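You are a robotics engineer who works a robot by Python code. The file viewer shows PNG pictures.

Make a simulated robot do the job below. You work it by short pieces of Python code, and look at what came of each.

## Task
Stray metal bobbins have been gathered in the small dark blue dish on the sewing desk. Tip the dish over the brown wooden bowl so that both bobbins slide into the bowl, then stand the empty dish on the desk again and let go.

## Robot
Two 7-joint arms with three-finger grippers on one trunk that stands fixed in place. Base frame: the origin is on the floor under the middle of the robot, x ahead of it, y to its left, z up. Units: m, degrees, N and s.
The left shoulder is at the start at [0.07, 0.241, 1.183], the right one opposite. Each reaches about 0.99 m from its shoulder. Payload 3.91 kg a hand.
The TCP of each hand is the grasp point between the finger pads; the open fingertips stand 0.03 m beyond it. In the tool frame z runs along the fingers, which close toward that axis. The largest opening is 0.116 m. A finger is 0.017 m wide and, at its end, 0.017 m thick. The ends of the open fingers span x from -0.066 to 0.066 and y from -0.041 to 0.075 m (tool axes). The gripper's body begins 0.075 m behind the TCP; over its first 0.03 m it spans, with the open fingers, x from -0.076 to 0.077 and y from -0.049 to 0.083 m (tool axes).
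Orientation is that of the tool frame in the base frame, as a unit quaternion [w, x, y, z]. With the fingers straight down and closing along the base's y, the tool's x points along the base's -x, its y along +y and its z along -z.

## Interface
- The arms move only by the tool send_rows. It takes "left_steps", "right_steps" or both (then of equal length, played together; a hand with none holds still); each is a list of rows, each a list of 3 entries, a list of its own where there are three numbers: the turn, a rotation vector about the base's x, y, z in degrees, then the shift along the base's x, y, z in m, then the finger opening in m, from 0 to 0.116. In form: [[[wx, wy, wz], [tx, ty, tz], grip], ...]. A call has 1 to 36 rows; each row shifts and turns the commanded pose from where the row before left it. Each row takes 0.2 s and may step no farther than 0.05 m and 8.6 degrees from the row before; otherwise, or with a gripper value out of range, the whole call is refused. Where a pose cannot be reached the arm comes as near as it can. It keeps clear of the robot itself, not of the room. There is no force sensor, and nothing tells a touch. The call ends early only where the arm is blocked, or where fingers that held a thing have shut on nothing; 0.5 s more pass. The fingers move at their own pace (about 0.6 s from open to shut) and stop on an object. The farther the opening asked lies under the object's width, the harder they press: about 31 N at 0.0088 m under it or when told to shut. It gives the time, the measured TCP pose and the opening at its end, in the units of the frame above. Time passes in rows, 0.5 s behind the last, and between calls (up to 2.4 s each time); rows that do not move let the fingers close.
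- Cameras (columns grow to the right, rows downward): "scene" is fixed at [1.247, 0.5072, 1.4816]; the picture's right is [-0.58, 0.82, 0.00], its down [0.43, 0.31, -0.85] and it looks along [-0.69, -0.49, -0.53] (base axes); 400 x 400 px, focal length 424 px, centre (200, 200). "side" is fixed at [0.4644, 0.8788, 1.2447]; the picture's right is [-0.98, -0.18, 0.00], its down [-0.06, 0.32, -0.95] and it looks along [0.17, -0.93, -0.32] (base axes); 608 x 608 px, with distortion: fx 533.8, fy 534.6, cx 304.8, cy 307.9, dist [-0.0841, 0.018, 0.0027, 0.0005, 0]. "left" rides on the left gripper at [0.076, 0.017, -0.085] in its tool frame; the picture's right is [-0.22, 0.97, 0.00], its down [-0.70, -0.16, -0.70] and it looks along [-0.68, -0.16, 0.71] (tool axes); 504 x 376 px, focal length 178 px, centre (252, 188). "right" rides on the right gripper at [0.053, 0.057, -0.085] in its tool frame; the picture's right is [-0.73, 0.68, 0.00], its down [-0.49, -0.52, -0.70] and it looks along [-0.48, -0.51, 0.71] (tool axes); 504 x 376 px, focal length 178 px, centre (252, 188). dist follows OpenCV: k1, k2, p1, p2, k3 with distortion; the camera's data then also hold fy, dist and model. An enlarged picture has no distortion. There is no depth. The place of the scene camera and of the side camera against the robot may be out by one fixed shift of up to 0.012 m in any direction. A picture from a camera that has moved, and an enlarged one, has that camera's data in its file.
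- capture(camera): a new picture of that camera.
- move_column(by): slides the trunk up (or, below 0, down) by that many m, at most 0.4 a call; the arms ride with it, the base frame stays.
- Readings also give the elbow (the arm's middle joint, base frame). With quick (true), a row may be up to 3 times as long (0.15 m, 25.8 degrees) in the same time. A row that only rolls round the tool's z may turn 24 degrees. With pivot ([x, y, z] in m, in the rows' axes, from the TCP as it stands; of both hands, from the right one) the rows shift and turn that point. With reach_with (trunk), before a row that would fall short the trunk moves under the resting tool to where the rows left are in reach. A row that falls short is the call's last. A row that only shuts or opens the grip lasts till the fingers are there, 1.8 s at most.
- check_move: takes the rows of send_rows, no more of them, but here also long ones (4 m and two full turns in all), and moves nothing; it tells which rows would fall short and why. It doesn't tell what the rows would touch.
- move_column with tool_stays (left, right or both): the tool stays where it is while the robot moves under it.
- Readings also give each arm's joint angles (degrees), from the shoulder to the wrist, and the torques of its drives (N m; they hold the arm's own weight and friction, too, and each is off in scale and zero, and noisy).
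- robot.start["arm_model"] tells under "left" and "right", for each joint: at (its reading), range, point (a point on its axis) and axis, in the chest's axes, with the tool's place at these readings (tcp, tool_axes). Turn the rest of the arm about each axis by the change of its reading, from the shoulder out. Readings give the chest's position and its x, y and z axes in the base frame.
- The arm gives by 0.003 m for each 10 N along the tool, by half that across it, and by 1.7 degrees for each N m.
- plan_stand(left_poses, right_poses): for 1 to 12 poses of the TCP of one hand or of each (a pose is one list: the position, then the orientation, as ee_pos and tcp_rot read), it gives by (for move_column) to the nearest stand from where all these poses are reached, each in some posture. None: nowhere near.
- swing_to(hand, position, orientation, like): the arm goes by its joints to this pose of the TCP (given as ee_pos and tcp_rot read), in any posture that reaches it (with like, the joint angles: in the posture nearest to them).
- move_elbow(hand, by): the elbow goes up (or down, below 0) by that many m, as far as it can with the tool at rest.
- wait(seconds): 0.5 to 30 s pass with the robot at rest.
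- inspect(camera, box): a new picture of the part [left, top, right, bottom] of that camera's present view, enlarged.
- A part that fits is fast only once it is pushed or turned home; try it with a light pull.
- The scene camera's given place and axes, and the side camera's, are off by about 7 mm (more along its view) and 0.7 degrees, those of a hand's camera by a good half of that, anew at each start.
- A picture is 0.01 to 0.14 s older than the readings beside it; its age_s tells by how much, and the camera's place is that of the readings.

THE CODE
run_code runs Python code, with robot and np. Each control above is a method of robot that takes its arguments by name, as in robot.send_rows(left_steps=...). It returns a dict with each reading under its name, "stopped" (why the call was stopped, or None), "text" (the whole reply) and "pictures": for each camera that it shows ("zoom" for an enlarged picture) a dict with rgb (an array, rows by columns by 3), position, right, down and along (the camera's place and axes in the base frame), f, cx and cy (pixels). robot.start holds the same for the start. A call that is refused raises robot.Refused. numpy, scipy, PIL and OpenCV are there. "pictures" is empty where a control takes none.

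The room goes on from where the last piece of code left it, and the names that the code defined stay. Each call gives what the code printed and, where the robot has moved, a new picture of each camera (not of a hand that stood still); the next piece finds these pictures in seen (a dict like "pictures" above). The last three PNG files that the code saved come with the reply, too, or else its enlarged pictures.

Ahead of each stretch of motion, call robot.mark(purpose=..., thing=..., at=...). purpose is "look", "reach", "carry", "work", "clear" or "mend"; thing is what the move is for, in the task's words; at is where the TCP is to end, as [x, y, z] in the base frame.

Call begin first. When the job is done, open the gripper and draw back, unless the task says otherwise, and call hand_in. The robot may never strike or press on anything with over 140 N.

Request:
begin()

```text
The code runs in /workdir/runs/start0.
time_s: 0.0
left_ee_pos: [0.6307, 0.3302, 1.2772]
left_tcp_rot: [0.001, 0.001, 1.0, 0.0]
left_width: 0.116
left_joint angles: [156.7, -2.9, -16.9, 73.8, 40.9, -101.7, 16.2]
left_joint torques: [22.56, -2.04, 0.92, -11.42, -0.01, 0.04, -0.31]
left_elbow: [0.2452, 0.2295, 1.5109]
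right_ee_pos: [0.6708, -0.2343, 1.2935]
right_tcp_rot: [0.001, 0.0, 1.0, 0.0]
right_width: 0.1156
right_joint angles: [149.1, 11.9, 21.0, 62.0, 123.3, 111.4, 156.0]
right_joint torques: [26.34, -1.06, 4.29, -11.32, -0.18, 0.26, 0.15]
right_elbow: [0.2843, -0.3065, 1.4805]
trunk travel left (down, up): [-0.72, 0.12]
chest position: [0.0044, 0.0008, 1.1826]
chest axes: [[1.0, 0.0002, -0.0042], [-0.0002, 1.0, 0.0], [0.0042, 0.0, 1.0]]
at 0 s; pictures: scene, right, left, side
```

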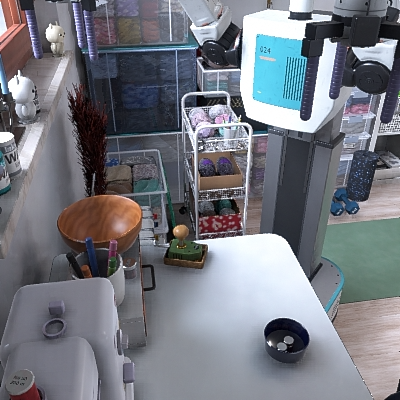

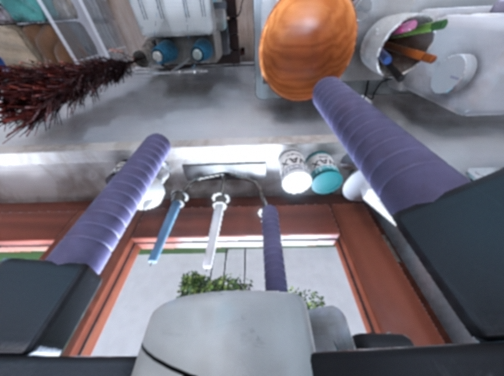

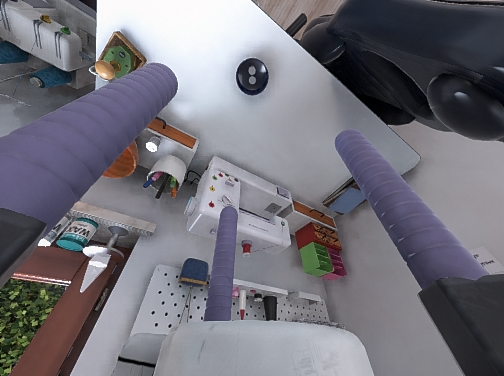

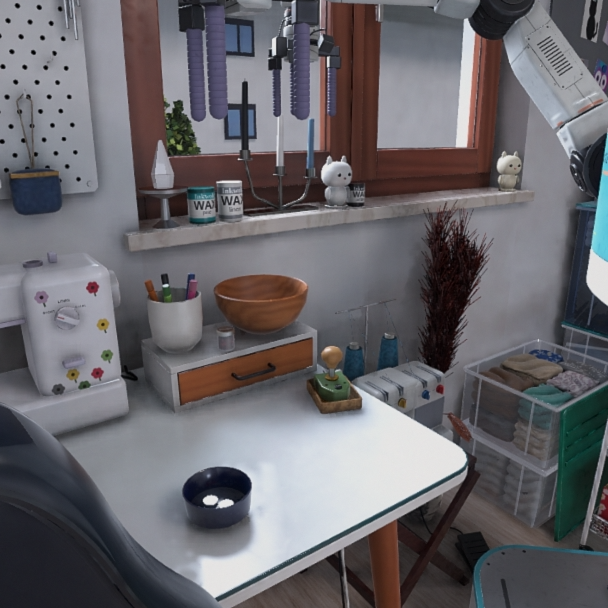

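```python
print(robot.start.keys())
for k,v in robot.start['pictures'].items():
    print(k,{a:b for a,b in v.items() if a!='rgb'})
print(robot.start['arm_model'])
from PIL import Image
def sv(p,n): Image.fromarray(np.asarray(p['rgb']).astype('uint8')).save(n)
z1=robot.inspect(camera='scene',box=[250,300,325,375])['pictures']['zoom']
z2=robot.inspect(camera='side',box=[165,445,270,550])['pictures']['zoom']
z3=robot.inspect(camera='left',box=[220,45,285,110])['pictures']['zoom']
for z in (z1,z2,z3): print({a:b for a,b in z.items() if a!='rgb'}, z['rgb'].shape)
```

```text
dict_keys(['stopped', 'text', 'time_s', 'left_ee_pos', 'left_tcp_rot', 'left_width', 'left_joint angles', 'left_joint torques', 'left_elbow', 'right_ee_pos', 'right_tcp_rot', 'right_width', 'right_joint angles', 'right_joint torques', 'right_elbow', 'trunk travel left (down, up)', 'chest position', 'chest axes', 'pictures', 'arm_model'])
scene {'position': array([1.247 , 0.5072, 1.4816]), 'right': array([-0.5776,  0.8163,  0.    ]), 'down': array([ 0.4341,  0.3072, -0.8469]), 'along': array([-0.6913, -0.4892, -0.5318]), 'f': 423.5, 'cx': 200.0, 'cy': 200.0, 'age_s': 0.034}
right {'position': array([ 0.6188, -0.1779,  1.3773]), 'right': array([7.316e-01, 6.817e-01, 5.000e-04]), 'down': array([ 0.4869, -0.523 ,  0.6995]), 'along': array([ 0.4771, -0.5115, -0.7146]), 'f': 178.3, 'cx': 252.0, 'cy': 188.0, 'age_s': 0.051}
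left {'position': array([0.5543, 0.3477, 1.3618]), 'right': array([ 0.2226,  0.9749, -0.0015]), 'down': array([ 0.698 , -0.1583,  0.6983]), 'along': array([ 0.6806, -0.1565, -0.7157]), 'f': 178.3, 'cx': 252.0, 'cy': 188.0, 'age_s': 0.038}
side {'position': array([0.4644, 0.8788, 1.2447]), 'right': array([-0.9834, -0.1814,  0.    ]), 'down': array([-0.0581,  0.315 , -0.9473]), 'along': array([ 0.1718, -0.9316, -0.3203]), 'f': 533.8, 'cx': 304.8, 'cy': 307.9, 'fy': 534.6, 'dist': array([-0.0841,  0.018 ,  0.0027,  0.0005,  0.    ]), 'model': 'radial', 'age_s': 0.024}
{'left': {'at': [156.65, -2.95, -16.9, 73.77, 40.9, -101.72, 16.18], 'range': [[-66.0, 170.0], [-23.0, 147.0], [-147.0, 147.0], [2.0, 144.0], [-164.0, 164.0], [-164.0, 164.0], [-172.0, 172.0]], 'point': [[0.065, 0.1651, 0.0007], [0.065, 0.241, 0.0007], [0.1085, 0.2353, 0.1027], [0.2389, 0.2314, 0.3289], [0.3629, 0.2601, 0.3495], [0.6174, 0.3302, 0.3255], [0.6178, 0.3302, 0.2705]], 'axis': [[0.0, -1.0, 0.0], [-0.9198, 0.0, 0.3924], [-0.3919, 0.0515, -0.9186], [-0.2481, 0.9555, 0.1594], [-0.9601, -0.2644, 0.0905], [-0.2449, -0.8317, 0.4984], [-0.0076, 0.0001, 1.0]], 'slides': [False, False, False, False, False, False, False], 'tcp': [0.6191, 0.3302, 0.1005], 'tool_axes': [[-1.0, -0.0002, -0.0076], [-0.0002, 1.0, -0.0001], [0.0076, -0.0001, -1.0]]}, 'right': {'at': [149.12, 11.86, 20.99, 61.96, 123.28, 111.44, 156.0], 'range': [[-66.0, 170.0], [-23.0, 147.0], [-147.0, 147.0], [2.0, 144.0], [-164.0, 164.0], [-164.0, 164.0], [-172.0, 172.0]], 'point': [[0.065, -0.1651, 0.0006], [0.065, -0.241, 0.0006], [0.1204, -0.2638, 0.0941], [0.2769, -0.3057, 0.2989], [0.4002, -0.2904, 0.3333], [0.6591, -0.2339, 0.3418], [0.6596, -0.2339, 0.2868]], 'axis': [[0.0, -1.0, 0.0], [0.8604, 0.0, -0.5096], [0.4987, -0.2055, 0.842], [-0.2105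, 0.9137, 0.3477], [0.9766, 0.2129, 0.0318], [0.3559, 0.7913, -0.4972], [0.008, 0.0001, -1.0]], 'slides': [False, False, False, False, False, False, False], 'tcp': [0.661, -0.2339, 0.1168], 'tool_axes': [[-1.0, -0.0003, -0.008], [-0.0003, 1.0, 0.0001], [0.008, 0.0001, -1.0]]}}
{'position': array([1.247 , 0.5072, 1.4816]), 'right': array([-0.5776,  0.8163,  0.    ]), 'down': array([ 0.4341,  0.3072, -0.8469]), 'along': array([-0.6913, -0.4892, -0.5318]), 'f': 2258.4, 'cx': -266.7, 'cy': -533.3, 'age_s': 0.034} (400, 400, 3)
{'position': array([0.4644, 0.8788, 1.2447]), 'right': array([-0.9834, -0.1814,  0.    ]), 'down': array([-0.0581,  0.315 , -0.9473]), 'along': array([ 0.1718, -0.9316, -0.3203]), 'f': 2981.0, 'cx': 800.2, 'cy': -767.5, 'age_s': 0.024} (608, 608, 3)
{'position': array([0.5543, 0.3477, 1.3618]), 'right': array([ 0.2226,  0.9749, -0.0015]), 'down': array([ 0.698 , -0.1583,  0.6983]), 'along': array([ 0.6806, -0.1565, -0.7157]), 'f': 1031.4, 'cx': 249.1, 'cy': 827.2, 'age_s': 0.038} (376, 504, 3)
at 0 s; pictures: 002_zoom.png, 003_zoom.png, 004_zoom.png
```

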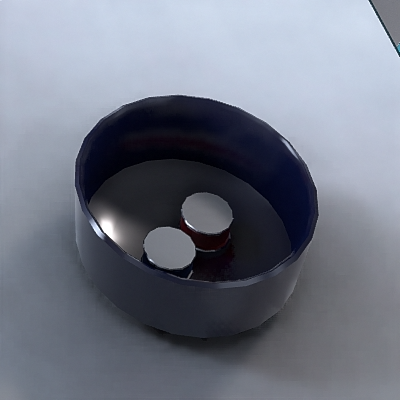

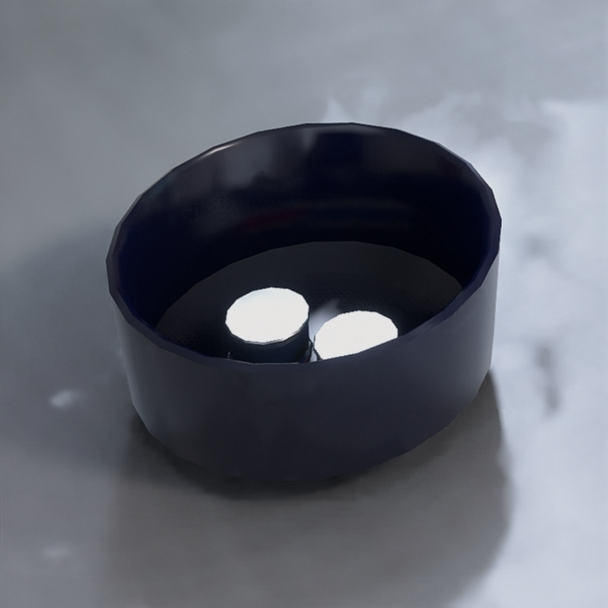

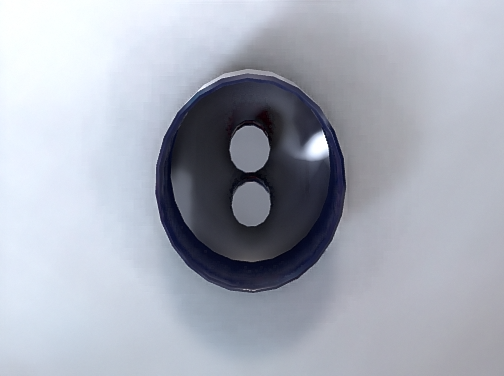

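```python
import cv2
from scipy.optimize import least_squares
from scipy.spatial.transform import Rotation as R
def ray(c,u,v):
    if 'dist' in c:
        K=np.array([[c['f'],0,c['cx']],[0,c.get('fy',c['f']),c['cy']],[0,0,1]])
        x,y=cv2.undistortPoints(np.array([[[u,v]]],float),K,np.array(c['dist']))[0,0]
    else:
        x,y=(u-c['cx'])/c['f'],(v-c['cy'])/c['f']
    d=c['along']+x*c['right']+y*c['down']; return np.array(c['position']),d/np.linalg.norm(d)
def proj(c,P):
    P=np.atleast_2d(P)-c['position']
    x=P@c['right']/(P@c['along']); y=P@c['down']/(P@c['along'])
    if 'dist' in c:
        k1,k2,p1,p2,k3=c['dist']; r2=x*x+y*y; g=1+k1*r2+k2*r2**2+k3*r2**3
        x,y=x*g+2*p1*x*y+p2*(r2+2*x*x), y*g+p1*(r2+2*y*y)+2*p2*x*y
    return np.c_[x*c['f']+c['cx'],y*c.get('fy',c['f'])+c['cy']]
def tri(obs):
    A=np.zeros((3,3));b=np.zeros(3);rs=[]
    for c,u,v in obs:
        o,d=ray(c,u,v);M=np.eye(3)-np.outer(d,d);A+=M;b+=M@o;rs.append((o,M))
    p=np.linalg.solve(A,b);return p,[round(float(np.linalg.norm(M@(p-o))),4) for o,M in rs]
def onz(c,u,v,z):
    o,d=ray(c,u,v);return o+d*(z-o[2])/d[2]
np.set_printoptions(precision=4,suppress=True,linewidth=150)
print('bobbin A',tri([(z1,207,212),(z2,356,336),(z3,250,147)]))
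print('bobbin B',tri([(z1,169,247),(z2,267,315),(z3,251,203)]))
rim1=[(76,178),(82,148),(100,121),(135,101),(178,95),(222,102),(265,122),(297,151),(316,188),(318,222),(303,257),(272,280),(225,288),(185,286),(140,271),(100,241),(80,207)]
rim2=[(106,263),(118,224),(151,186),(206,151),(270,129),(343,122),(412,133),(465,159),(492,190),(502,225),(497,259),(469,298),(420,333),(352,360),(275,372),(205,364),(150,339),(116,301)]
rim3=[(248,74),(290,84),(325,113),(345,165),(342,210),(322,255),(290,282),(250,292),(205,280),(172,245),(155,190),(160,148),(180,106),(210,83)]
def fitc(sets,x0):
    def res(x):
        r=[]
        for c,pts in sets:
            for u,v in pts:
                p=onz(c,u,v,x[2]); r.append(np.hypot(*(p[:2]-x[:2]))-x[3])
        return r
    s=least_squares(res,x0);return s.x,np.abs(s.fun).mean()
print(fitc([(z1,rim1),(z2,rim2),(z3,rim3)],[.7,.3,.8,.045]))
for cs in ([(z1,rim1),(z2,rim2)],[(z1,rim1),(z3,rim3)],[(z2,rim2),(z3,rim3)]): print(fitc(cs,[.7,.3,.8,.045]))
b1=robot.inspect(camera='scene',box=[45,175,165,295])['pictures']['zoom']
b2=robot.inspect(camera='side',box=[135,235,335,435])['pictures']['zoom']
b3=robot.inspect(camera='right',box=[245,0,455,140])['pictures']['zoom']
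```

```text
bobbin A (array([0.6678, 0.3223, 0.7751]), [0.0041, 0.0062, 0.0034])
bobbin B (array([0.6911, 0.3177, 0.7746]), [0.0045, 0.0066, 0.0034])
(array([0.6792, 0.3205, 0.7988, 0.0456]), np.float64(0.003097124854447275))
(array([0.6804, 0.3217, 0.7999, 0.0455]), np.float64(0.0035264497506620847))
(array([0.6768, 0.3181, 0.7999, 0.0454]), np.float64(0.0007852880641393373))
(array([0.6819, 0.3202, 0.7956, 0.0458]), np.float64(0.002695203096154092))
at 0 s; pictures: 005_zoom.png, 006_zoom.png, 007_zoom.png
```

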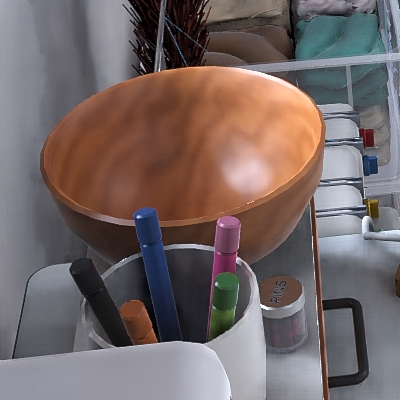

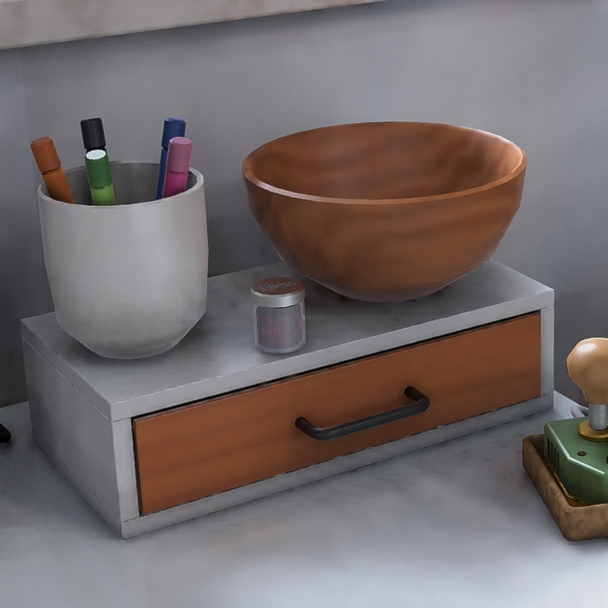

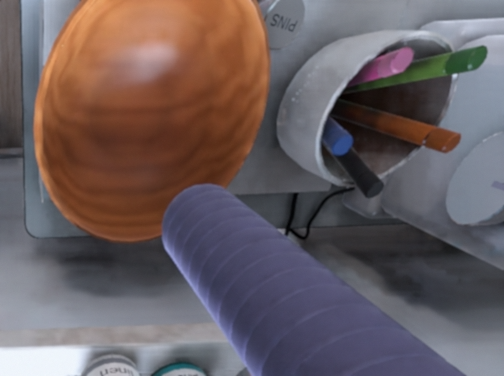

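```python
br1=[(40,163),(48,134),(80,103),(130,79),(195,66),(250,68),(295,87),(320,112),(326,135),(315,165),(280,194),(235,214),(185,225),(120,224),(70,206),(47,184)]
br2=[(242,168),(260,148),(310,130),(380,121),(450,125),(500,137),(527,158),(515,178),(470,194),(400,203),(330,203),(275,194),(250,181)]
br3=[(34,125),(40,80),(58,20),(268,40),(269,90),(257,135),(235,177),(160,237),(120,242),(75,225),(45,185)]
print(fitc([(b1,br1),(b2,br2),(b3,br3)],[.7,-.1,.9,.09]))
for cs in ([(b1,br1),(b2,br2)],[(b1,br1),(b3,br3)],[(b2,br2),(b3,br3)]): print(fitc(cs,[.7,-.1,.9,.09]))
print('pink',tri([(b1,229,222),(b2,180,141),(b3,404,57)]))
print('blue',tri([(b1,146,213),(b2,174,121),(b3,340,143)]))
print('green',tri([(b1,226,279),(b2,96,154),(b3,478,57)]))
print('orange',tri([(b1,133,307),(b2,42,142),(b3,452,141)]))
print('black',tri([(b1,81,265),(b2,91,122),(b3,373,188)]))
print('pins',tri([(b1,281,292),(b2,278,286),(b3,283,22)]))
S=robot.start['pictures']
print('wood knob',tri([(S['scene'],181,232),(S['side'],331,356),(S['left'],103,69)]))
print('desk corner',tri([(S['scene'],282,237),(S['side'],466,460)]))
for uv in [(130,418),(175,412),(318,373),(466,460),(215,600),(355,388)]: print(uv,onz(S['side'],*uv,0.76))
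s1=robot.inspect(camera='side',box=[0,130,300,430])['pictures']['zoom']
s2=robot.inspect(camera='left',box=[90,90,330,270])['pictures']['zoom']
s3=robot.inspect(camera='scene',box=[0,180,220,400])['pictures']['zoom']
```

```text
(array([ 0.7331, -0.1372,  0.9359,  0.0964]), np.float64(0.004547113284828793))
(array([ 0.7343, -0.1308,  0.9381,  0.0963]), np.float64(0.004410758664792637))
(array([ 0.7291, -0.1389,  0.9362,  0.0957]), np.float64(0.0020372726017582224))
(array([ 0.7394, -0.1426,  0.9332,  0.0965]), np.float64(0.003957685436248556))
pink (array([ 0.8237, -0.0003,  0.9818]), [0.0067, 0.0085, 0.0066])
blue (array([ 0.8448, -0.0471,  0.9806]), [0.0072, 0.0099, 0.0074])
green (array([0.8611, 0.0349, 0.9816]), [0.0071, 0.0088, 0.0069])
orange (array([0.9057, 0.0114, 0.9806]), [0.0074, 0.0095, 0.0069])
black (array([ 0.8974, -0.0401,  0.9796]), [0.0071, 0.0099, 0.0071])
pins (array([ 0.7743, -0.0197,  0.8857]), [0.0076, 0.0078, 0.0062])
wood knob (array([ 0.5737, -0.0283,  0.8451]), [0.0018, 0.0087, 0.0073])
desk corner (array([0.3451, 0.1492, 0.7649]), [0.0024, 0.0024])
(130, 418) [0.9194 0.1236 0.76  ]
(175, 412) [0.849  0.0879 0.76  ]
(318, 373) [ 0.6206 -0.1199  0.76  ]
(466, 460) [0.3454 0.1457 0.76  ]
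(215, 600) [0.6407 0.4656 0.76  ]
(355, 388) [ 0.5383 -0.0661  0.76  ]
at 0 s; pictures: 008_zoom.png, 009_zoom.png, 010_zoom.png
```

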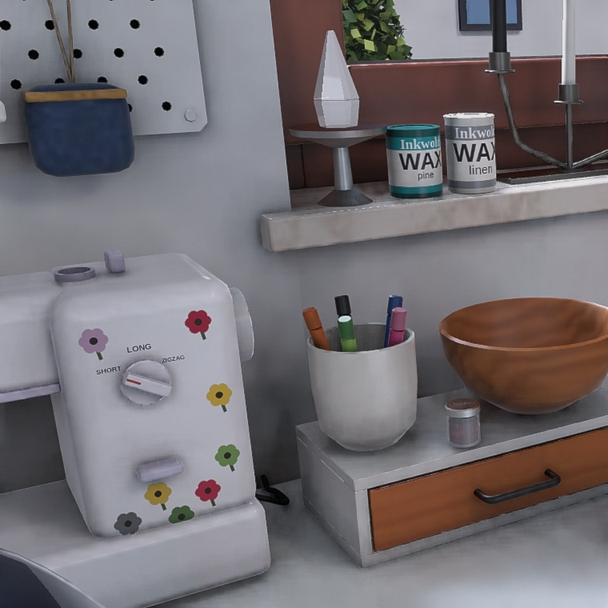

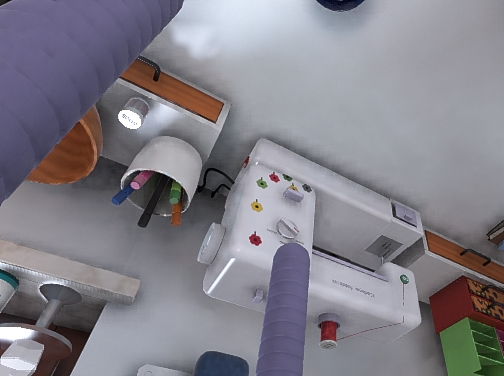

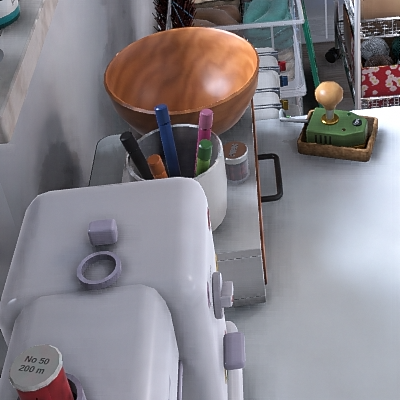

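```python
g1=robot.inspect(camera='side',box=[170,0,370,200])['pictures']['zoom']
g2=robot.inspect(camera='scene',box=[270,0,400,130])['pictures']['zoom']
g3=robot.inspect(camera='scene',box=[0,0,130,130])['pictures']['zoom']
```

```text
at 0 s; pictures: 011_zoom.png, 012_zoom.png, 013_zoom.png
```

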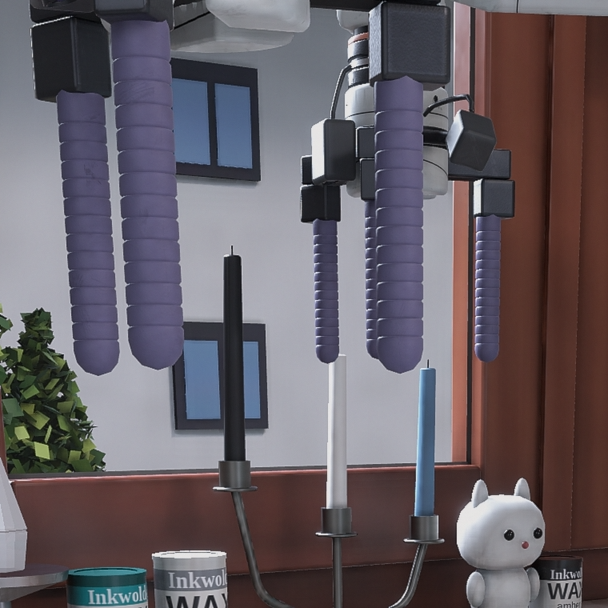

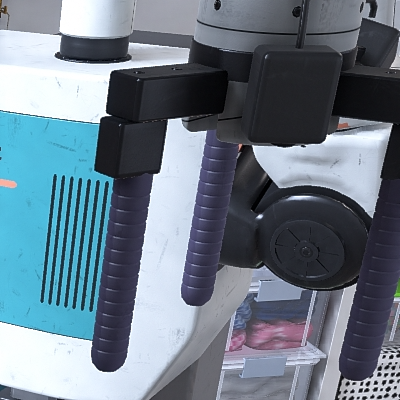

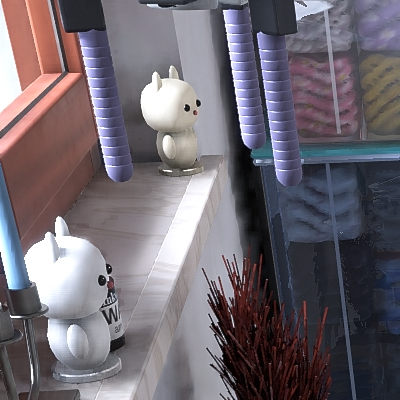

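```python
def Rq(q): return R.from_quat([q[1],q[2],q[3],q[0]])
def qR(r): q=r.as_quat(); return [float(q[3]),float(q[0]),float(q[1]),float(q[2])]
st=robot.start
def tips(pos,q,w,z=0.0215):
    rho=w/2+0.0085
    return np.array(pos)+Rq(q).apply([[rho*np.cos(a),rho*np.sin(a),z] for a in np.radians([90,210,330])])
TL=tips(st['left_ee_pos'],st['left_tcp_rot'],.116);TR=tips(st['right_ee_pos'],st['right_tcp_rot'],.116)
print(proj(g1,TL),proj(g1,TR),proj(g2,TL),proj(g3,TR),proj(S['left'],TL),proj(S['right'],TR),sep='\n')
def adj(c,x):
    c=dict(c); r=R.from_rotvec(x[3:6]); c['position']=c['position']+x[:3]
    for k in('right','down','along'): c[k]=r.apply(c[k])
    return c
known=[('side',g1,TL[0],(157,346)),('side',g1,TL[1],(97,354)),('side',g1,TL[2],(399,350)),('side',g1,TR[1],(327,351)),('side',g1,TR[2],(487,350)),
('scene',g2,TL[0],(359,362)),('scene',g2,TL[1],(110,355)),('scene',g2,TL[2],(198,291)),('scene',g3,TR[0],(290,173)),('scene',g3,TR[1],(119,170)),('scene',g3,TR[2],(253,138))]
```

```text
[[161.4213 362.5731]
 [103.4285 368.9553]
 [404.7629 368.5113]]
[[388.3117 355.9979]
 [336.5809 359.9414]
 [495.696  359.5557]]
[[361.3944 376.3849]
 [107.5327 367.4249]
 [196.3862 302.026 ]]
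[[276.9231 181.1486]
 [104.453  176.9028]
 [241.6711 144.6816]]
[[348.2333 145.9429]
 [232.0209 216.0726]
 [169.0092  90.2275]]
[[336.3628  87.3071]
 [271.5872 215.4566]
 [153.8909 143.5493]]
at 0 s; pictures: none, as the robot has not moved
```

```python
def crop(p,box,s,name=None):
    im=Image.fromarray(np.asarray(p['rgb']).astype('uint8')).crop(box); im=im.resize((im.width*s,im.height*s),Image.BICUBIC)
    if name: im.save(name)
    c={k:v for k,v in p.items() if k!='rgb'}; c['f']=p['f']*s; c['cx']=(p['cx']-box[0])*s; c['cy']=(p['cy']-box[1])*s
    if 'fy' in c: c['fy']=p['fy']*s
    c['rgb']=np.array(im); return c
hl=crop(S['left'],(110,40,400,260),4,'hl.png'); hr=crop(S['right'],(110,40,400,260),4,'hr.png')
```

```text
at 0 s; pictures: hl.png, hr.png
```

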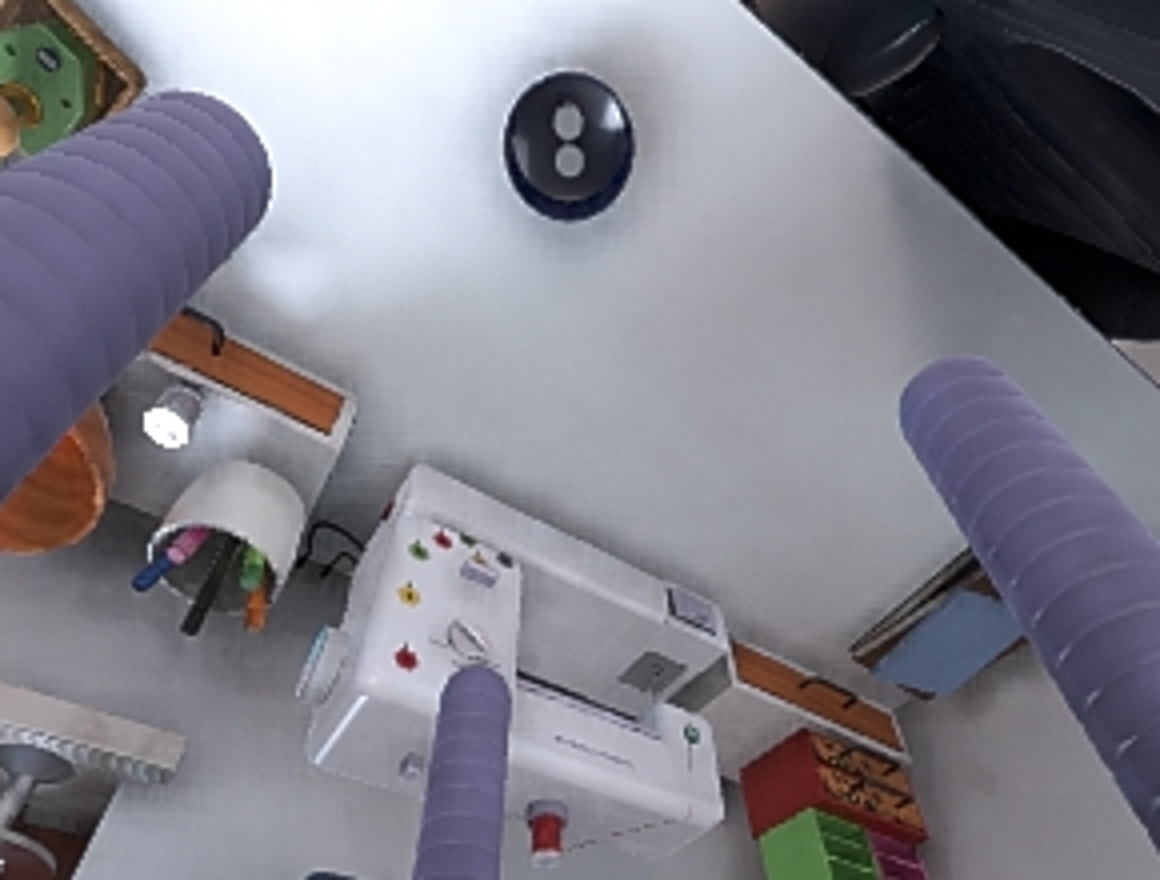

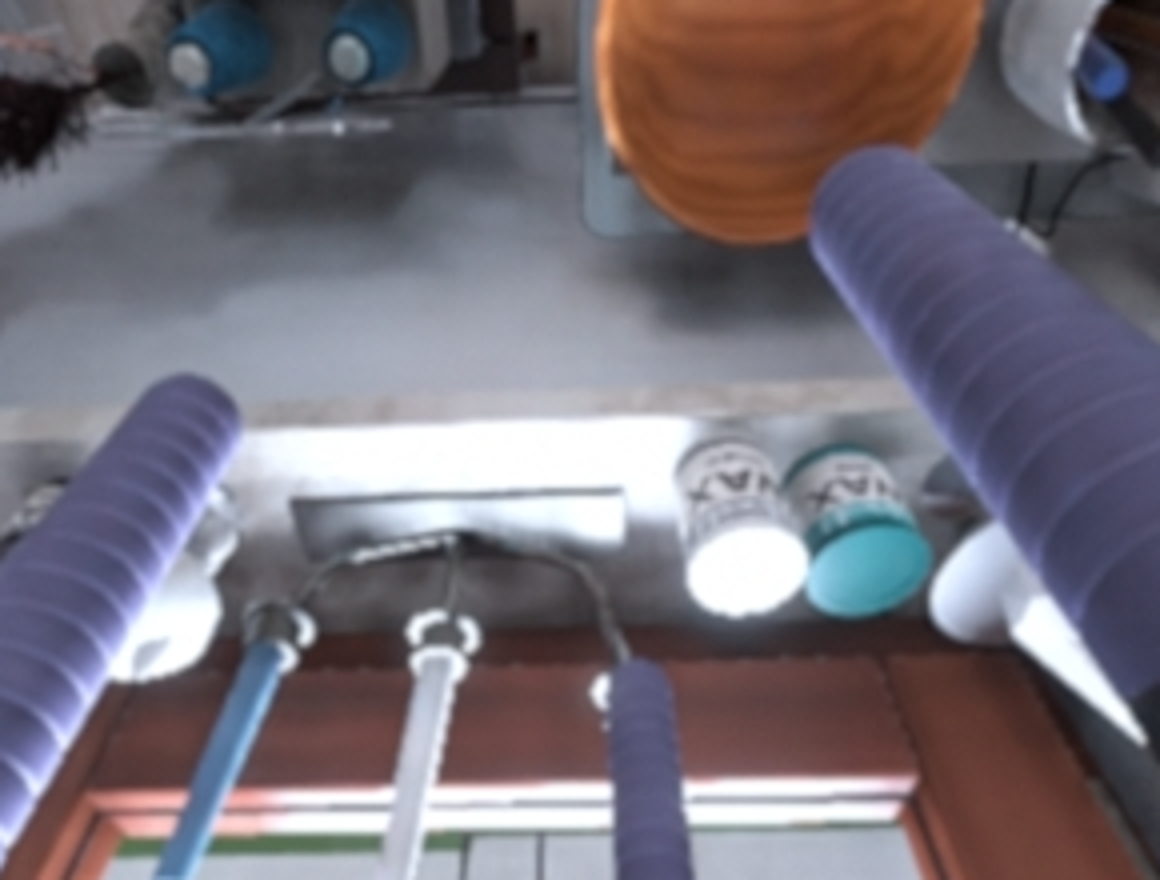

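```python
known+= [('left',hl,TL[0],(955,412)),('left',hl,TL[1],(476,700)),('left',hl,TL[2],(200,160)),('right',hr,TR[0],(875,210)),('right',hr,TR[1],(641,690)),('right',hr,TR[2],(188,425))]
pts={'bobA':[('scene',z1,207,212),('side',z2,356,336),('left',z3,250,147)],
'bobB':[('scene',z1,169,247),('side',z2,267,315),('left',z3,251,203)],
'pink':[('scene',b1,229,222),('side',b2,180,141),('right',b3,404,57),('left',s2,135,185)],
'blue':[('scene',b1,146,213),('side',b2,174,121),('right',b3,340,143),('left',s2,116,202)],
'green':[('scene',b1,226,279),('side',b2,96,154),('right',b3,478,57),('left',s2,174,200)],
'orange':[('scene',b1,133,307),('side',b2,42,142),('right',b3,452,141),('left',s2,175,223)],
'black':[('scene',b1,81,265),('side',b2,91,122),('right',b3,373,188),('left',s2,141,224)],
'pins':[('scene',b1,281,292),('side',b2,278,286),('right',b3,283,22),('left',s2,130,119)],
'knob':[('scene',s3,329,94),('side',S['side'],331.5,356.5),('left',S['left'],104,69)]}
names=['scene','side','left','right']
def cams(x): return {n:x[6*i:6*i+6] for i,n in enumerate(names)}
def res(x):
    C=cams(x);r=[]
    for n in names:
        s=1 if n in('scene','side') else .6
        r+=list(C[n][:3]/(.006*s))+list(C[n][3:]/np.radians(.6*s))
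    for n,c,P,uv in known:
        o,d=ray(adj(c,C[n]),*uv); r+=list(np.cross(d,P-o)/.001)
    for k,ob in pts.items():
        o2=[(adj(c,C[n]),u,v) for n,c,u,v in ob];P,_=tri(o2)
        for c,u,v in o2:
            o,d=ray(c,u,v); r+=list(np.cross(d,P-o)/.001)
    for sets,y in (([('scene',z1,rim1),('side',z2,rim2),('left',z3,rim3)],x[24:28]),([('scene',b1,br1),('side',b2,br2),('right',b3,br3)],x[28:32])):
        for n,c,pp in sets:
            c=adj(c,C[n])
            for u,v in pp:
                p=onz(c,u,v,y[2]); r.append((np.hypot(*(p[:2]-y[:2]))-y[3])/.002)
    return r
sol=least_squares(res,np.r_[np.zeros(24),.679,.32,.8,.0455,.733,-.137,.936,.096],loss='soft_l1')
C=cams(sol.x)
for n in names: print(n,C[n][:3],np.degrees(C[n][3:]))
print(sol.x[24:28],sol.x[28:32],np.sqrt(np.mean(sol.fun**2)))
for k,ob in pts.items(): print(k,tri([(adj(c,C[n]),u,v) for n,c,u,v in ob]))
def T(*ob): return tri([(adj(c,C[n]),u,v) for n,c,u,v in ob])
print('sill corner top',T(('side',s1,270,217),('left',s2,139,280)))
print('sill corner low',T(('side',s1,271,252),('left',s2,139,280)))
print('sill corner top',T(('side',s1,270,217),('left',s2,134,297)))
print('box corner low',T(('side',b2,124,538),('left',s2,231,103),('scene',s3,266,304)))
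print('box corner top',T(('side',b2,111,404),('left',s2,221,129)))
print('wax pine top',T(('side',s1,413,127),('right',hr,868,572)))
print('wax linen top',T(('side',s1,470,115),('right',hr,747,570)))
```

```text
scene [0.0109 0.0075 0.0002] [ 0.0181 -0.1514  0.2806]
side [ 0.0039 -0.0014 -0.0041] [ 0.1109 -0.0494 -0.5013]
left [ 0.0046  0.0008 -0.0031] [-0.0523 -0.2613  0.1374]
right [-0.0025  0.0036  0.0052] [ 0.0919 -0.4136 -0.1985]
[0.6847 0.3198 0.7915 0.0457] [ 0.7379 -0.1384  0.9294  0.0969] 0.4621884933833946
bobA (array([0.6727, 0.3221, 0.7675]), [0.0003, 0.0001, 0.0004])
bobB (array([0.6962, 0.3174, 0.7669]), [0.0004, 0.0002, 0.0002])
pink (array([0.8269, 0.0011, 0.9774]), [0.0005, 0.0001, 0.0005, 0.0004])
blue (array([ 0.849 , -0.0462,  0.9761]), [0.0005, 0.0004, 0.0016, 0.0015])
green (array([0.8647, 0.0369, 0.9775]), [0.0002, 0.0004, 0.0002, 0.0007])
orange (array([0.9098, 0.0126, 0.9766]), [0.0006, 0.0004, 0.0004, 0.0004])
black (array([ 0.9015, -0.0397,  0.9751]), [0.0004, 0.0005, 0.0003, 0.0004])
pins (array([ 0.7777, -0.018 ,  0.8803]), [0.0008, 0.0006, 0.0008, 0.0004])
knob (array([ 0.5764, -0.0338,  0.834 ]), [0.0006, 0.0016, 0.0011])
sill corner top (array([ 0.9628, -0.0481,  1.0451]), [0.0104, 0.0104])
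sill corner low (array([ 1.0009, -0.0965,  1.0033]), [0.0011, 0.0011])
sill corner top (array([ 0.9903, -0.0815,  1.0434]), [0.0003, 0.0003])
box corner low (array([0.8482, 0.0818, 0.7509]), [0.0013, 0.0007, 0.0019])
box corner top (array([0.8452, 0.0859, 0.8423]), [0.0007, 0.0007])
wax pine top (array([ 0.8989, -0.2516,  1.1163]), [0.0005, 0.0005])
wax linen top (array([ 0.8433, -0.288 ,  1.1267]), [0.0001, 0.0001])
at 0 s; pictures: none, as the robot has not moved
```

```python
print('sill',onz(adj(hr,C['right']),250,428,1.04),onz(adj(hr,C['right']),900,410,1.04))
print('wall@desk',onz(adj(hr,C['right']),620,237,.75))
print('machine', T(('side',s1,264,508),('left',s2,261,139)), T(('side',s1,238,325),('left',s2,211,243)))
D=np.array([.6847,.3198,.7915]);B=np.array([.7379,-.1384,.9294])
# overlay circles
def draw(c,curves,name):
    im=np.ascontiguousarray(np.asarray(c['rgb']).astype('uint8'))
    im=im.copy()
    for P,col in curves:
        for u,v in proj(c,P):
            if abs(u)<5000 and abs(v)<5000: cv2.circle(im,(int(round(u)),int(round(v))),1,col,-1)
    Image.fromarray(im).save(name)
def circ(c,r,n=60): a=np.linspace(0,2*np.pi,n,endpoint=False); return np.array(c)+np.c_[r*np.cos(a),r*np.sin(a),0*a]
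cv=[(circ(D,.0457),(255,0,0)),(circ([*D[:2],.756],.0457),(0,255,0)),(circ([*D[:2],.756],.0427),(255,255,0)),(circ([*D[:2],.75],.04),(0,255,255))]
draw(adj(z2,C['side']),cv,'o1.png');draw(adj(z1,C['scene']),cv,'o2.png')
AM=st['arm_model']
chest0=np.array(st['chest position']);chA=np.array(st['chest axes']).T
def fk(q,h='left',dz=0,full=False):
    m=AM[h];Rr=np.eye(3);t=np.zeros(3);P=[]
    for i in range(7):
        a=np.array(m['axis'][i]);a=a/np.linalg.norm(a);p=np.array(m['point'][i])
        P.append(Rr@p+t)
        Ri=R.from_rotvec(a*np.radians(q[i]-m['at'][i])).as_matrix()
        t=t+Rr@(p-Ri@p);Rr=Rr@Ri
    o=chest0+[0,0,dz]
    pos=o+chA@(Rr@np.array(m['tcp'])+t);rot=chA@Rr@np.array(m['tool_axes']).T
    if full: return pos,rot,np.array([o+chA@p for p in P])
    return pos,rot
print(fk(st['left_joint angles'],full=True))
```

```text
sill [ 0.6331 -0.4455  1.04  ] [ 0.8862 -0.1981  1.04  ]
wall@desk [ 0.7922 -0.294   0.75  ]
machine (array([0.894 , 0.1401, 0.8341]), [0.0106, 0.0106]) (array([0.9705, 0.0386, 0.9682]), [0.0022, 0.0022])
(array([0.6237, 0.3314, 1.2807]), array([[-1.    , -0.0014,  0.0041],
       [-0.0014,  1.    , -0.0011],
       [-0.0041, -0.0011, -1.    ]]), array([[0.0694, 0.1659, 1.183 ],
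       [0.0694, 0.2418, 1.183 ],
       [0.1132, 0.2362, 1.2849],
       [0.2444, 0.2326, 1.5107],
       [0.3684, 0.2614, 1.5308],
       [0.6228, 0.3316, 1.5057],
       [0.623 , 0.3315, 1.4507]]))
at 0 s; pictures: o1.png, o2.png
```

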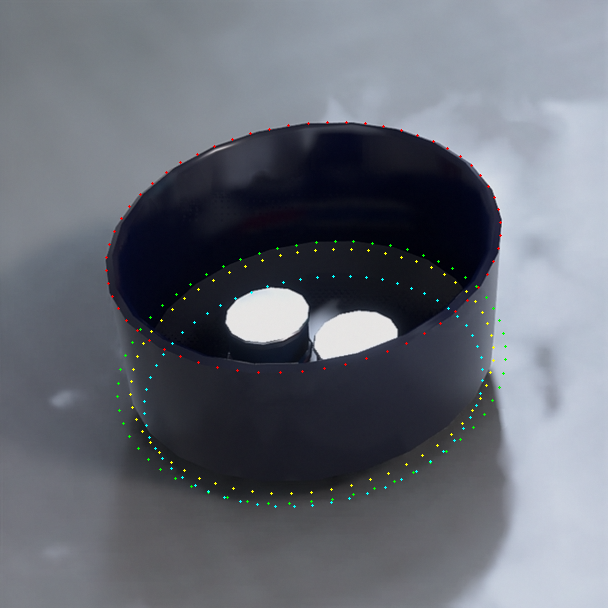

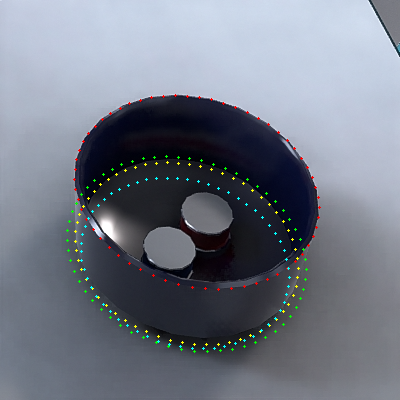

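```python
Z1=adj(z1,C['scene']);Z2=adj(z2,C['side']);Z3=adj(z3,C['left'])
print('floor',fitc([(Z2,[(155,328),(200,283),(260,254),(340,241),(410,253),(460,285)]),(Z1,[(89,203),(115,172),(160,159),(210,166),(255,189),(283,220),(291,250)]),(Z3,[(171,170),(182,218),(210,250),(250,262),(295,247),(322,208),(330,165)])],[.68,.32,.76,.04]))
print('wall bottom',fitc([(Z2,[(132,400),(150,435),(200,468),(280,482),(350,474),(420,445),(470,405),(490,370)]),(Z1,[(80,265),(105,300),(150,327),(205,338),(260,326),(292,296)])],[.68,.32,.76,.04]))
print('rim inner',fitc([(Z2,[(116,262),(126,298),(157,334),(208,356),(275,363),(350,353),(415,327),(462,293),(488,256),(492,224)]),(Z1,[(82,178),(86,207),(104,238),(142,266),(186,280),(226,282),(270,273),(297,252),(311,220)])],[.68,.32,.79,.04]))
def gpose(psi,D=D,tilt=4.5,rad=.047,dz=.0035):
    u=np.array([np.cos(np.radians(psi)),np.sin(np.radians(psi)),0]);t=np.radians(tilt);up=np.array([0,0,1.])
    z=-up*np.cos(t)-u*np.sin(t); y=-u*np.cos(t)+up*np.sin(t); x=np.cross(y,z)
    return D+u*rad+up*dz,R.from_matrix(np.c_[x,y,z])
def dishrot(psi,paz,th):
    p=np.array([np.cos(np.radians(paz)),np.sin(np.radians(paz)),0])
    return R.from_rotvec(np.cross([0,0,1],p)*np.radians(th))*R.from_euler('z',paz-(psi+180),degrees=True)
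def rows_from(p0,r0,poses,grip):
    rows=[];g=np.broadcast_to(grip,len(poses))
    for (p,r),gg in zip(poses,g):
        rows.append([np.degrees((r*r0.inv()).as_rotvec()).tolist(),(np.array(p)-p0).tolist(),float(gg)]);p0,r0=np.array(p),r
    return rows
def cand(psi,paz):
    gp,gr=gpose(psi);u=np.array([np.cos(np.radians(psi)),np.sin(np.radians(psi)),0]);lip0=D-u*.0457
    def at(lip,az,th):
        r=dishrot(psi,az,th);return lip+r.apply(gp-lip0),r*gr
    p=np.array([np.cos(np.radians(paz)),np.sin(np.radians(paz)),0])
    return [(gp+[0,0,.08],gr),(gp,gr),(gp+[0,0,.12],gr),at(B+p*.04+[0,0,.07],paz,15),at(B+[0,0,.04],paz,60),at(B+[0,0,.03],paz,100),at(B+[0,0,.03],paz,120),at(B+[0,0,.06],paz,140)]
p0=np.array(st['left_ee_pos']);r0=Rq(st['left_tcp_rot'])
for psi,paz in [(-90,110),(-90,125),(-90,140),(-70,135),(-70,160)]:
    o=robot.check_move(left_steps=rows_from(p0,r0,cand(psi,paz),.03));print(psi,paz,o['text'],[k for k in o])
```

```text
floor (array([0.6846, 0.3197, 0.76  , 0.0404]), np.float64(0.00038976551844646727))
wall bottom (array([0.6845, 0.3194, 0.7595, 0.0434]), np.float64(0.0002102063672671755))
rim inner (array([0.6848, 0.3196, 0.7919, 0.0437]), np.float64(0.00037912399255147545))
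-90 110 left hand would fall short: row 4 (row 4: joint 2 at its end (1 is at the shoulder); short by 0.024 m and 1.0 degrees; another posture of the arm reaches the last pose; with reach_with the robot looks for a place from which the rows are in reach) ['stopped', 'text', 'left hand would fall short', 'pictures']
-90 125 left hand would fall short: row 4 (row 4: joint 2 at its end (1 is at the shoulder); short by 0.024 m and 2.0 degrees; another posture of the arm reaches the last pose; with reach_with the robot looks for a place from which the rows are in reach) ['stopped', 'text', 'left hand would fall short', 'pictures']
-90 140 left hand would fall short: row 4 (row 4: joint 2 at its end (1 is at the shoulder); short by 0.024 m and 3.0 degrees; another posture of the arm reaches the last pose; with reach_with the robot looks for a place from which the rows are in reach) ['stopped', 'text', 'left hand would fall short', 'pictures']
-70 135 left hand would fall short: row 4 (row 4: joint 2 at its end (1 is at the shoulder); short by 0.029 m and 2.0 degrees; another posture of the arm reaches the last pose; with reach_with the robot looks for a place from which the rows are in reach) ['stopped', 'text', 'left hand would fall short', 'pictures']
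-70 160 left hand would fall short: row 4, 5, 6, 7, 8 (row 4: joint 2 at its end (1 is at the shoulder); short by 0.023 m and 3.0 degrees; another posture of the arm reaches the last pose; with reach_with the robot looks for a place from which the rows are in reach) ['stopped', 'text', 'left hand would fall short', 'pictures']
at 0 s; pictures: scene, side
```

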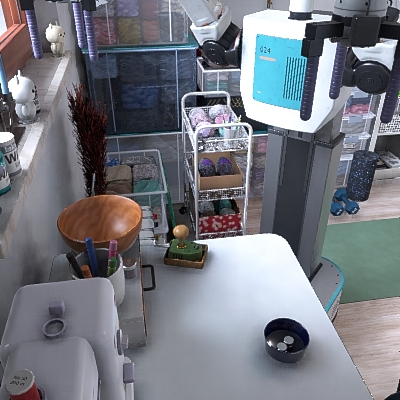

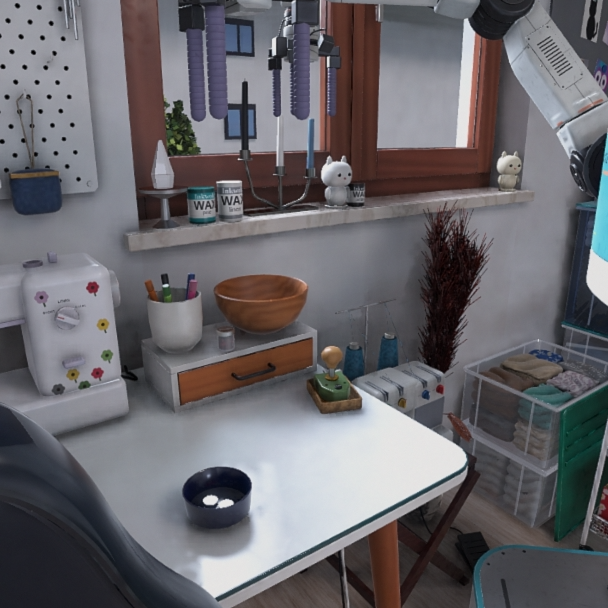

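```python
from scipy.interpolate import PchipInterpolator
psi=-90;paz=122
gp,gr=gpose(psi,tilt=4.1);u=np.array([0,-1.,0]);lip0=D-u*.0457
pdir=np.array([np.cos(np.radians(paz)),np.sin(np.radians(paz)),0])
def at(lip,az,th):
    r=dishrot(psi,az,th);return np.array(lip)+r.apply(gp-lip0),r*gr
keys=[(lip0,90,0),(lip0+[0,0,.04],90,0),([.675,.25,.93],102,3),([.675,.08,.975],116,15),(B+pdir*.09+[0,0,.05],paz,38),(B+pdir*.02+[0,0,.04],paz,65),(B-pdir*.01+[0,0,.03],paz,90),(B-pdir*.015+[0,0,.03],paz,120),(B-pdir*.005+[0,0,.06],paz,138)]
def ik(p,r,q0):
    q=np.array(q0,float)
    for it in range(30):
        P,M=fk(q);e=np.r_[p-P,(r*R.from_matrix(M).inv()).as_rotvec()*.3]
        if np.linalg.norm(e)<1e-4:break
        J=np.zeros((6,7))
        for i in range(7):
            q2=q.copy();q2[i]+=.01;P2,M2=fk(q2);J[:,i]=np.r_[P2-P,R.from_matrix(M2@M.T).as_rotvec()*.3]/.01
        q+=np.clip(J.T@np.linalg.solve(J@J.T+1e-9*np.eye(6),e),-10,10)
    return q
poses=[(gp+[0,0,.06],gr)]+[at(*k) for k in keys]
q=st['left_joint angles'];pp,rr=p0,r0
for p,r in poses:
    for s in np.linspace(0,1,8)[1:]:
        q=ik(pp+(p-pp)*s,R.from_rotvec((r*rr.inv()).as_rotvec()*s)*rr,q)
    pp,rr=p,r;J=fk(q,full=True)[2]
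    print(p,np.round(q),'elbow',J[3],'wrist',J[5])
o=robot.check_move(left_steps=rows_from(p0,r0,poses+poses[::-1][1:],.03));print(o['text'])
```

```text
[0.6847 0.2728 0.855 ] [120. -10. -14.  80.  33. -50.   0.] elbow [0.4014 0.184  1.3393] wrist [0.6847 0.2567 1.0794]
[0.6847 0.2728 0.795 ] [113. -10. -14.  77.  32. -46.  -1.] elbow [0.4186 0.1876 1.2978] wrist [0.6846 0.2567 1.0194]
[0.6847 0.2728 0.835 ] [118. -10. -14.  79.  32. -48.  -0.] elbow [0.4075 0.1851 1.3261] wrist [0.6847 0.2567 1.0594]
[0.6942 0.1596 0.9383] [128. -19. -10.  78.  40. -62.  22.] elbow [0.3668 0.1279 1.3743] wrist [0.6951 0.1554 1.1633]
[0.7139 0.0003 1.0024] [132. -25.  -3.  70.  51. -66.  44.] elbow [0.3418 0.0882 1.3836] wrist [0.6952 0.0386 1.2233]
[ 0.7278 -0.1222  1.0392] [136. -24.   8.  74.  61. -44.  34.] elbow [0.3274 0.0878 1.4016] wrist [ 0.6613 -0.0158  1.226 ]
[ 0.7464 -0.152   1.0549] [123.   3.  37.  82.  78. -13. -27.] elbow [0.3936 0.2409 1.3645] wrist [0.6422 0.0148 1.1643]
[ 0.7413 -0.1439  1.0521] [ 72.  25.  99.  87.  42.   5. -60.] elbow [0.4023 0.3696 1.0788] wrist [0.6224 0.0464 1.0682]
[ 0.7197 -0.1092  1.0379] [ 47.  20. 118.  81.  38. -30. -62.] elbow [0.34   0.343  0.9494] wrist [0.6124 0.0624 0.9396]
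[ 0.7028 -0.0822  1.0488] [ 41.  15. 123.  74.  42. -54. -57.] elbow [0.3235 0.3124 0.9213] wrist [0.6169 0.0553 0.8928]
every row is in reach
at 0 s; pictures: scene, side
```

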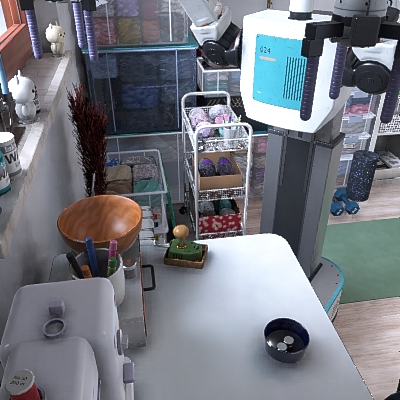

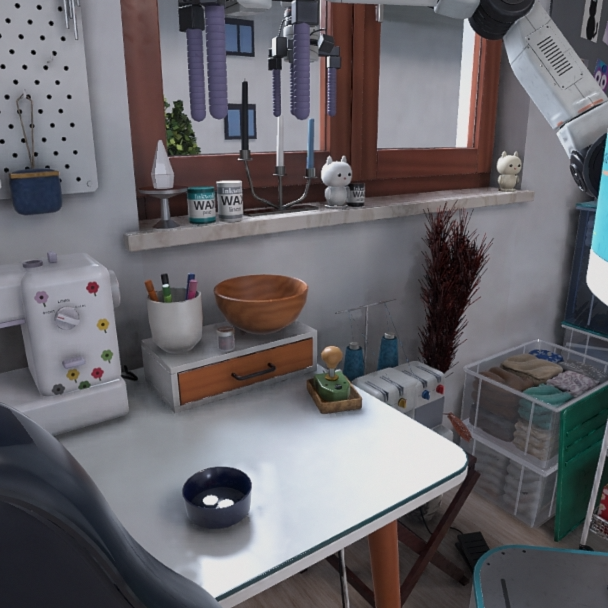

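```python
def ease(n,a=.3):
    t=(np.arange(n)+.5)/n;v=np.minimum(1,np.minimum(t,1-t)/a);return np.cumsum(v)/v.sum()
def line(pa,ra,pb,rb,n): return [(pa+(pb-pa)*s,R.from_rotvec((rb*ra.inv()).as_rotvec()*s)*ra) for s in ease(n)]
cmd=[p0,r0]
def go(poses,grip,**kw):
    global cmd,last
    last=robot.send_rows(left_steps=rows_from(cmd[0],cmd[1],poses,grip),**kw);cmd=list(poses[-1]);print(last['text']);
    print('err',np.array(last['left_ee_pos'])-cmd[0],np.degrees((Rq(last['left_tcp_rot'])*cmd[1].inv()).as_rotvec()));return last
pre=gp-gr.apply([0,0,.05])
robot.mark(purpose='reach',thing='small dark blue dish',at=gp.tolist())
go(line(p0,r0,pre,gr,13),np.interp(np.arange(13),[-1,8],[.116,.027]))
a1=robot.inspect(camera='side',box=[130,290,380,540])['pictures']['zoom']
a2=robot.inspect(camera='scene',box=[215,255,335,375])['pictures']['zoom']
a3=robot.inspect(camera='left',box=[160,60,380,224])['pictures']['zoom']
```

```text
time_s: 3.7
left_ee_pos: [0.6826, 0.2675, 0.8464]
left_tcp_rot: [-0.001, -0.001, 0.999, 0.034]
left_width: 0.0273
left_joint angles: [120.7, -10.0, -13.1, 81.7, 31.5, -48.1, 0.1]
left_joint torques: [29.19, 0.93, -0.44, -7.6, 0.01, -0.04, -0.39]
left_elbow: [0.3997, 0.1819, 1.3409]
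right_ee_pos: [0.6705, -0.2347, 1.2937]
right_tcp_rot: [0.0, 0.0, 1.0, 0.0]
right_width: 0.1156
right_joint angles: [149.2, 11.9, 21.0, 62.0, 123.2, 111.6, 155.9]
right_joint torques: [26.75, -1.14, 2.97, -10.22, -0.26, 0.27, 0.07]
right_elbow: [0.2843, -0.3065, 1.4805]
left joints allow a turn about the tool's z of: [230.0, -90.0]
trunk travel left (down, up): [-0.72, 0.12]
chest position: [0.0048, 0.0005, 1.1824]
chest axes: [[1.0, 0.0, -0.0047], [0.0, 1.0, 0.0003], [0.0047, -0.0003, 1.0]]
err [-0.0021 -0.0017  0.0015] [-0.2015  0.1105  0.1187]
at 4 s; pictures: scene, left, side, 023_zoom.png, 024_zoom.png, 025_zoom.png
```

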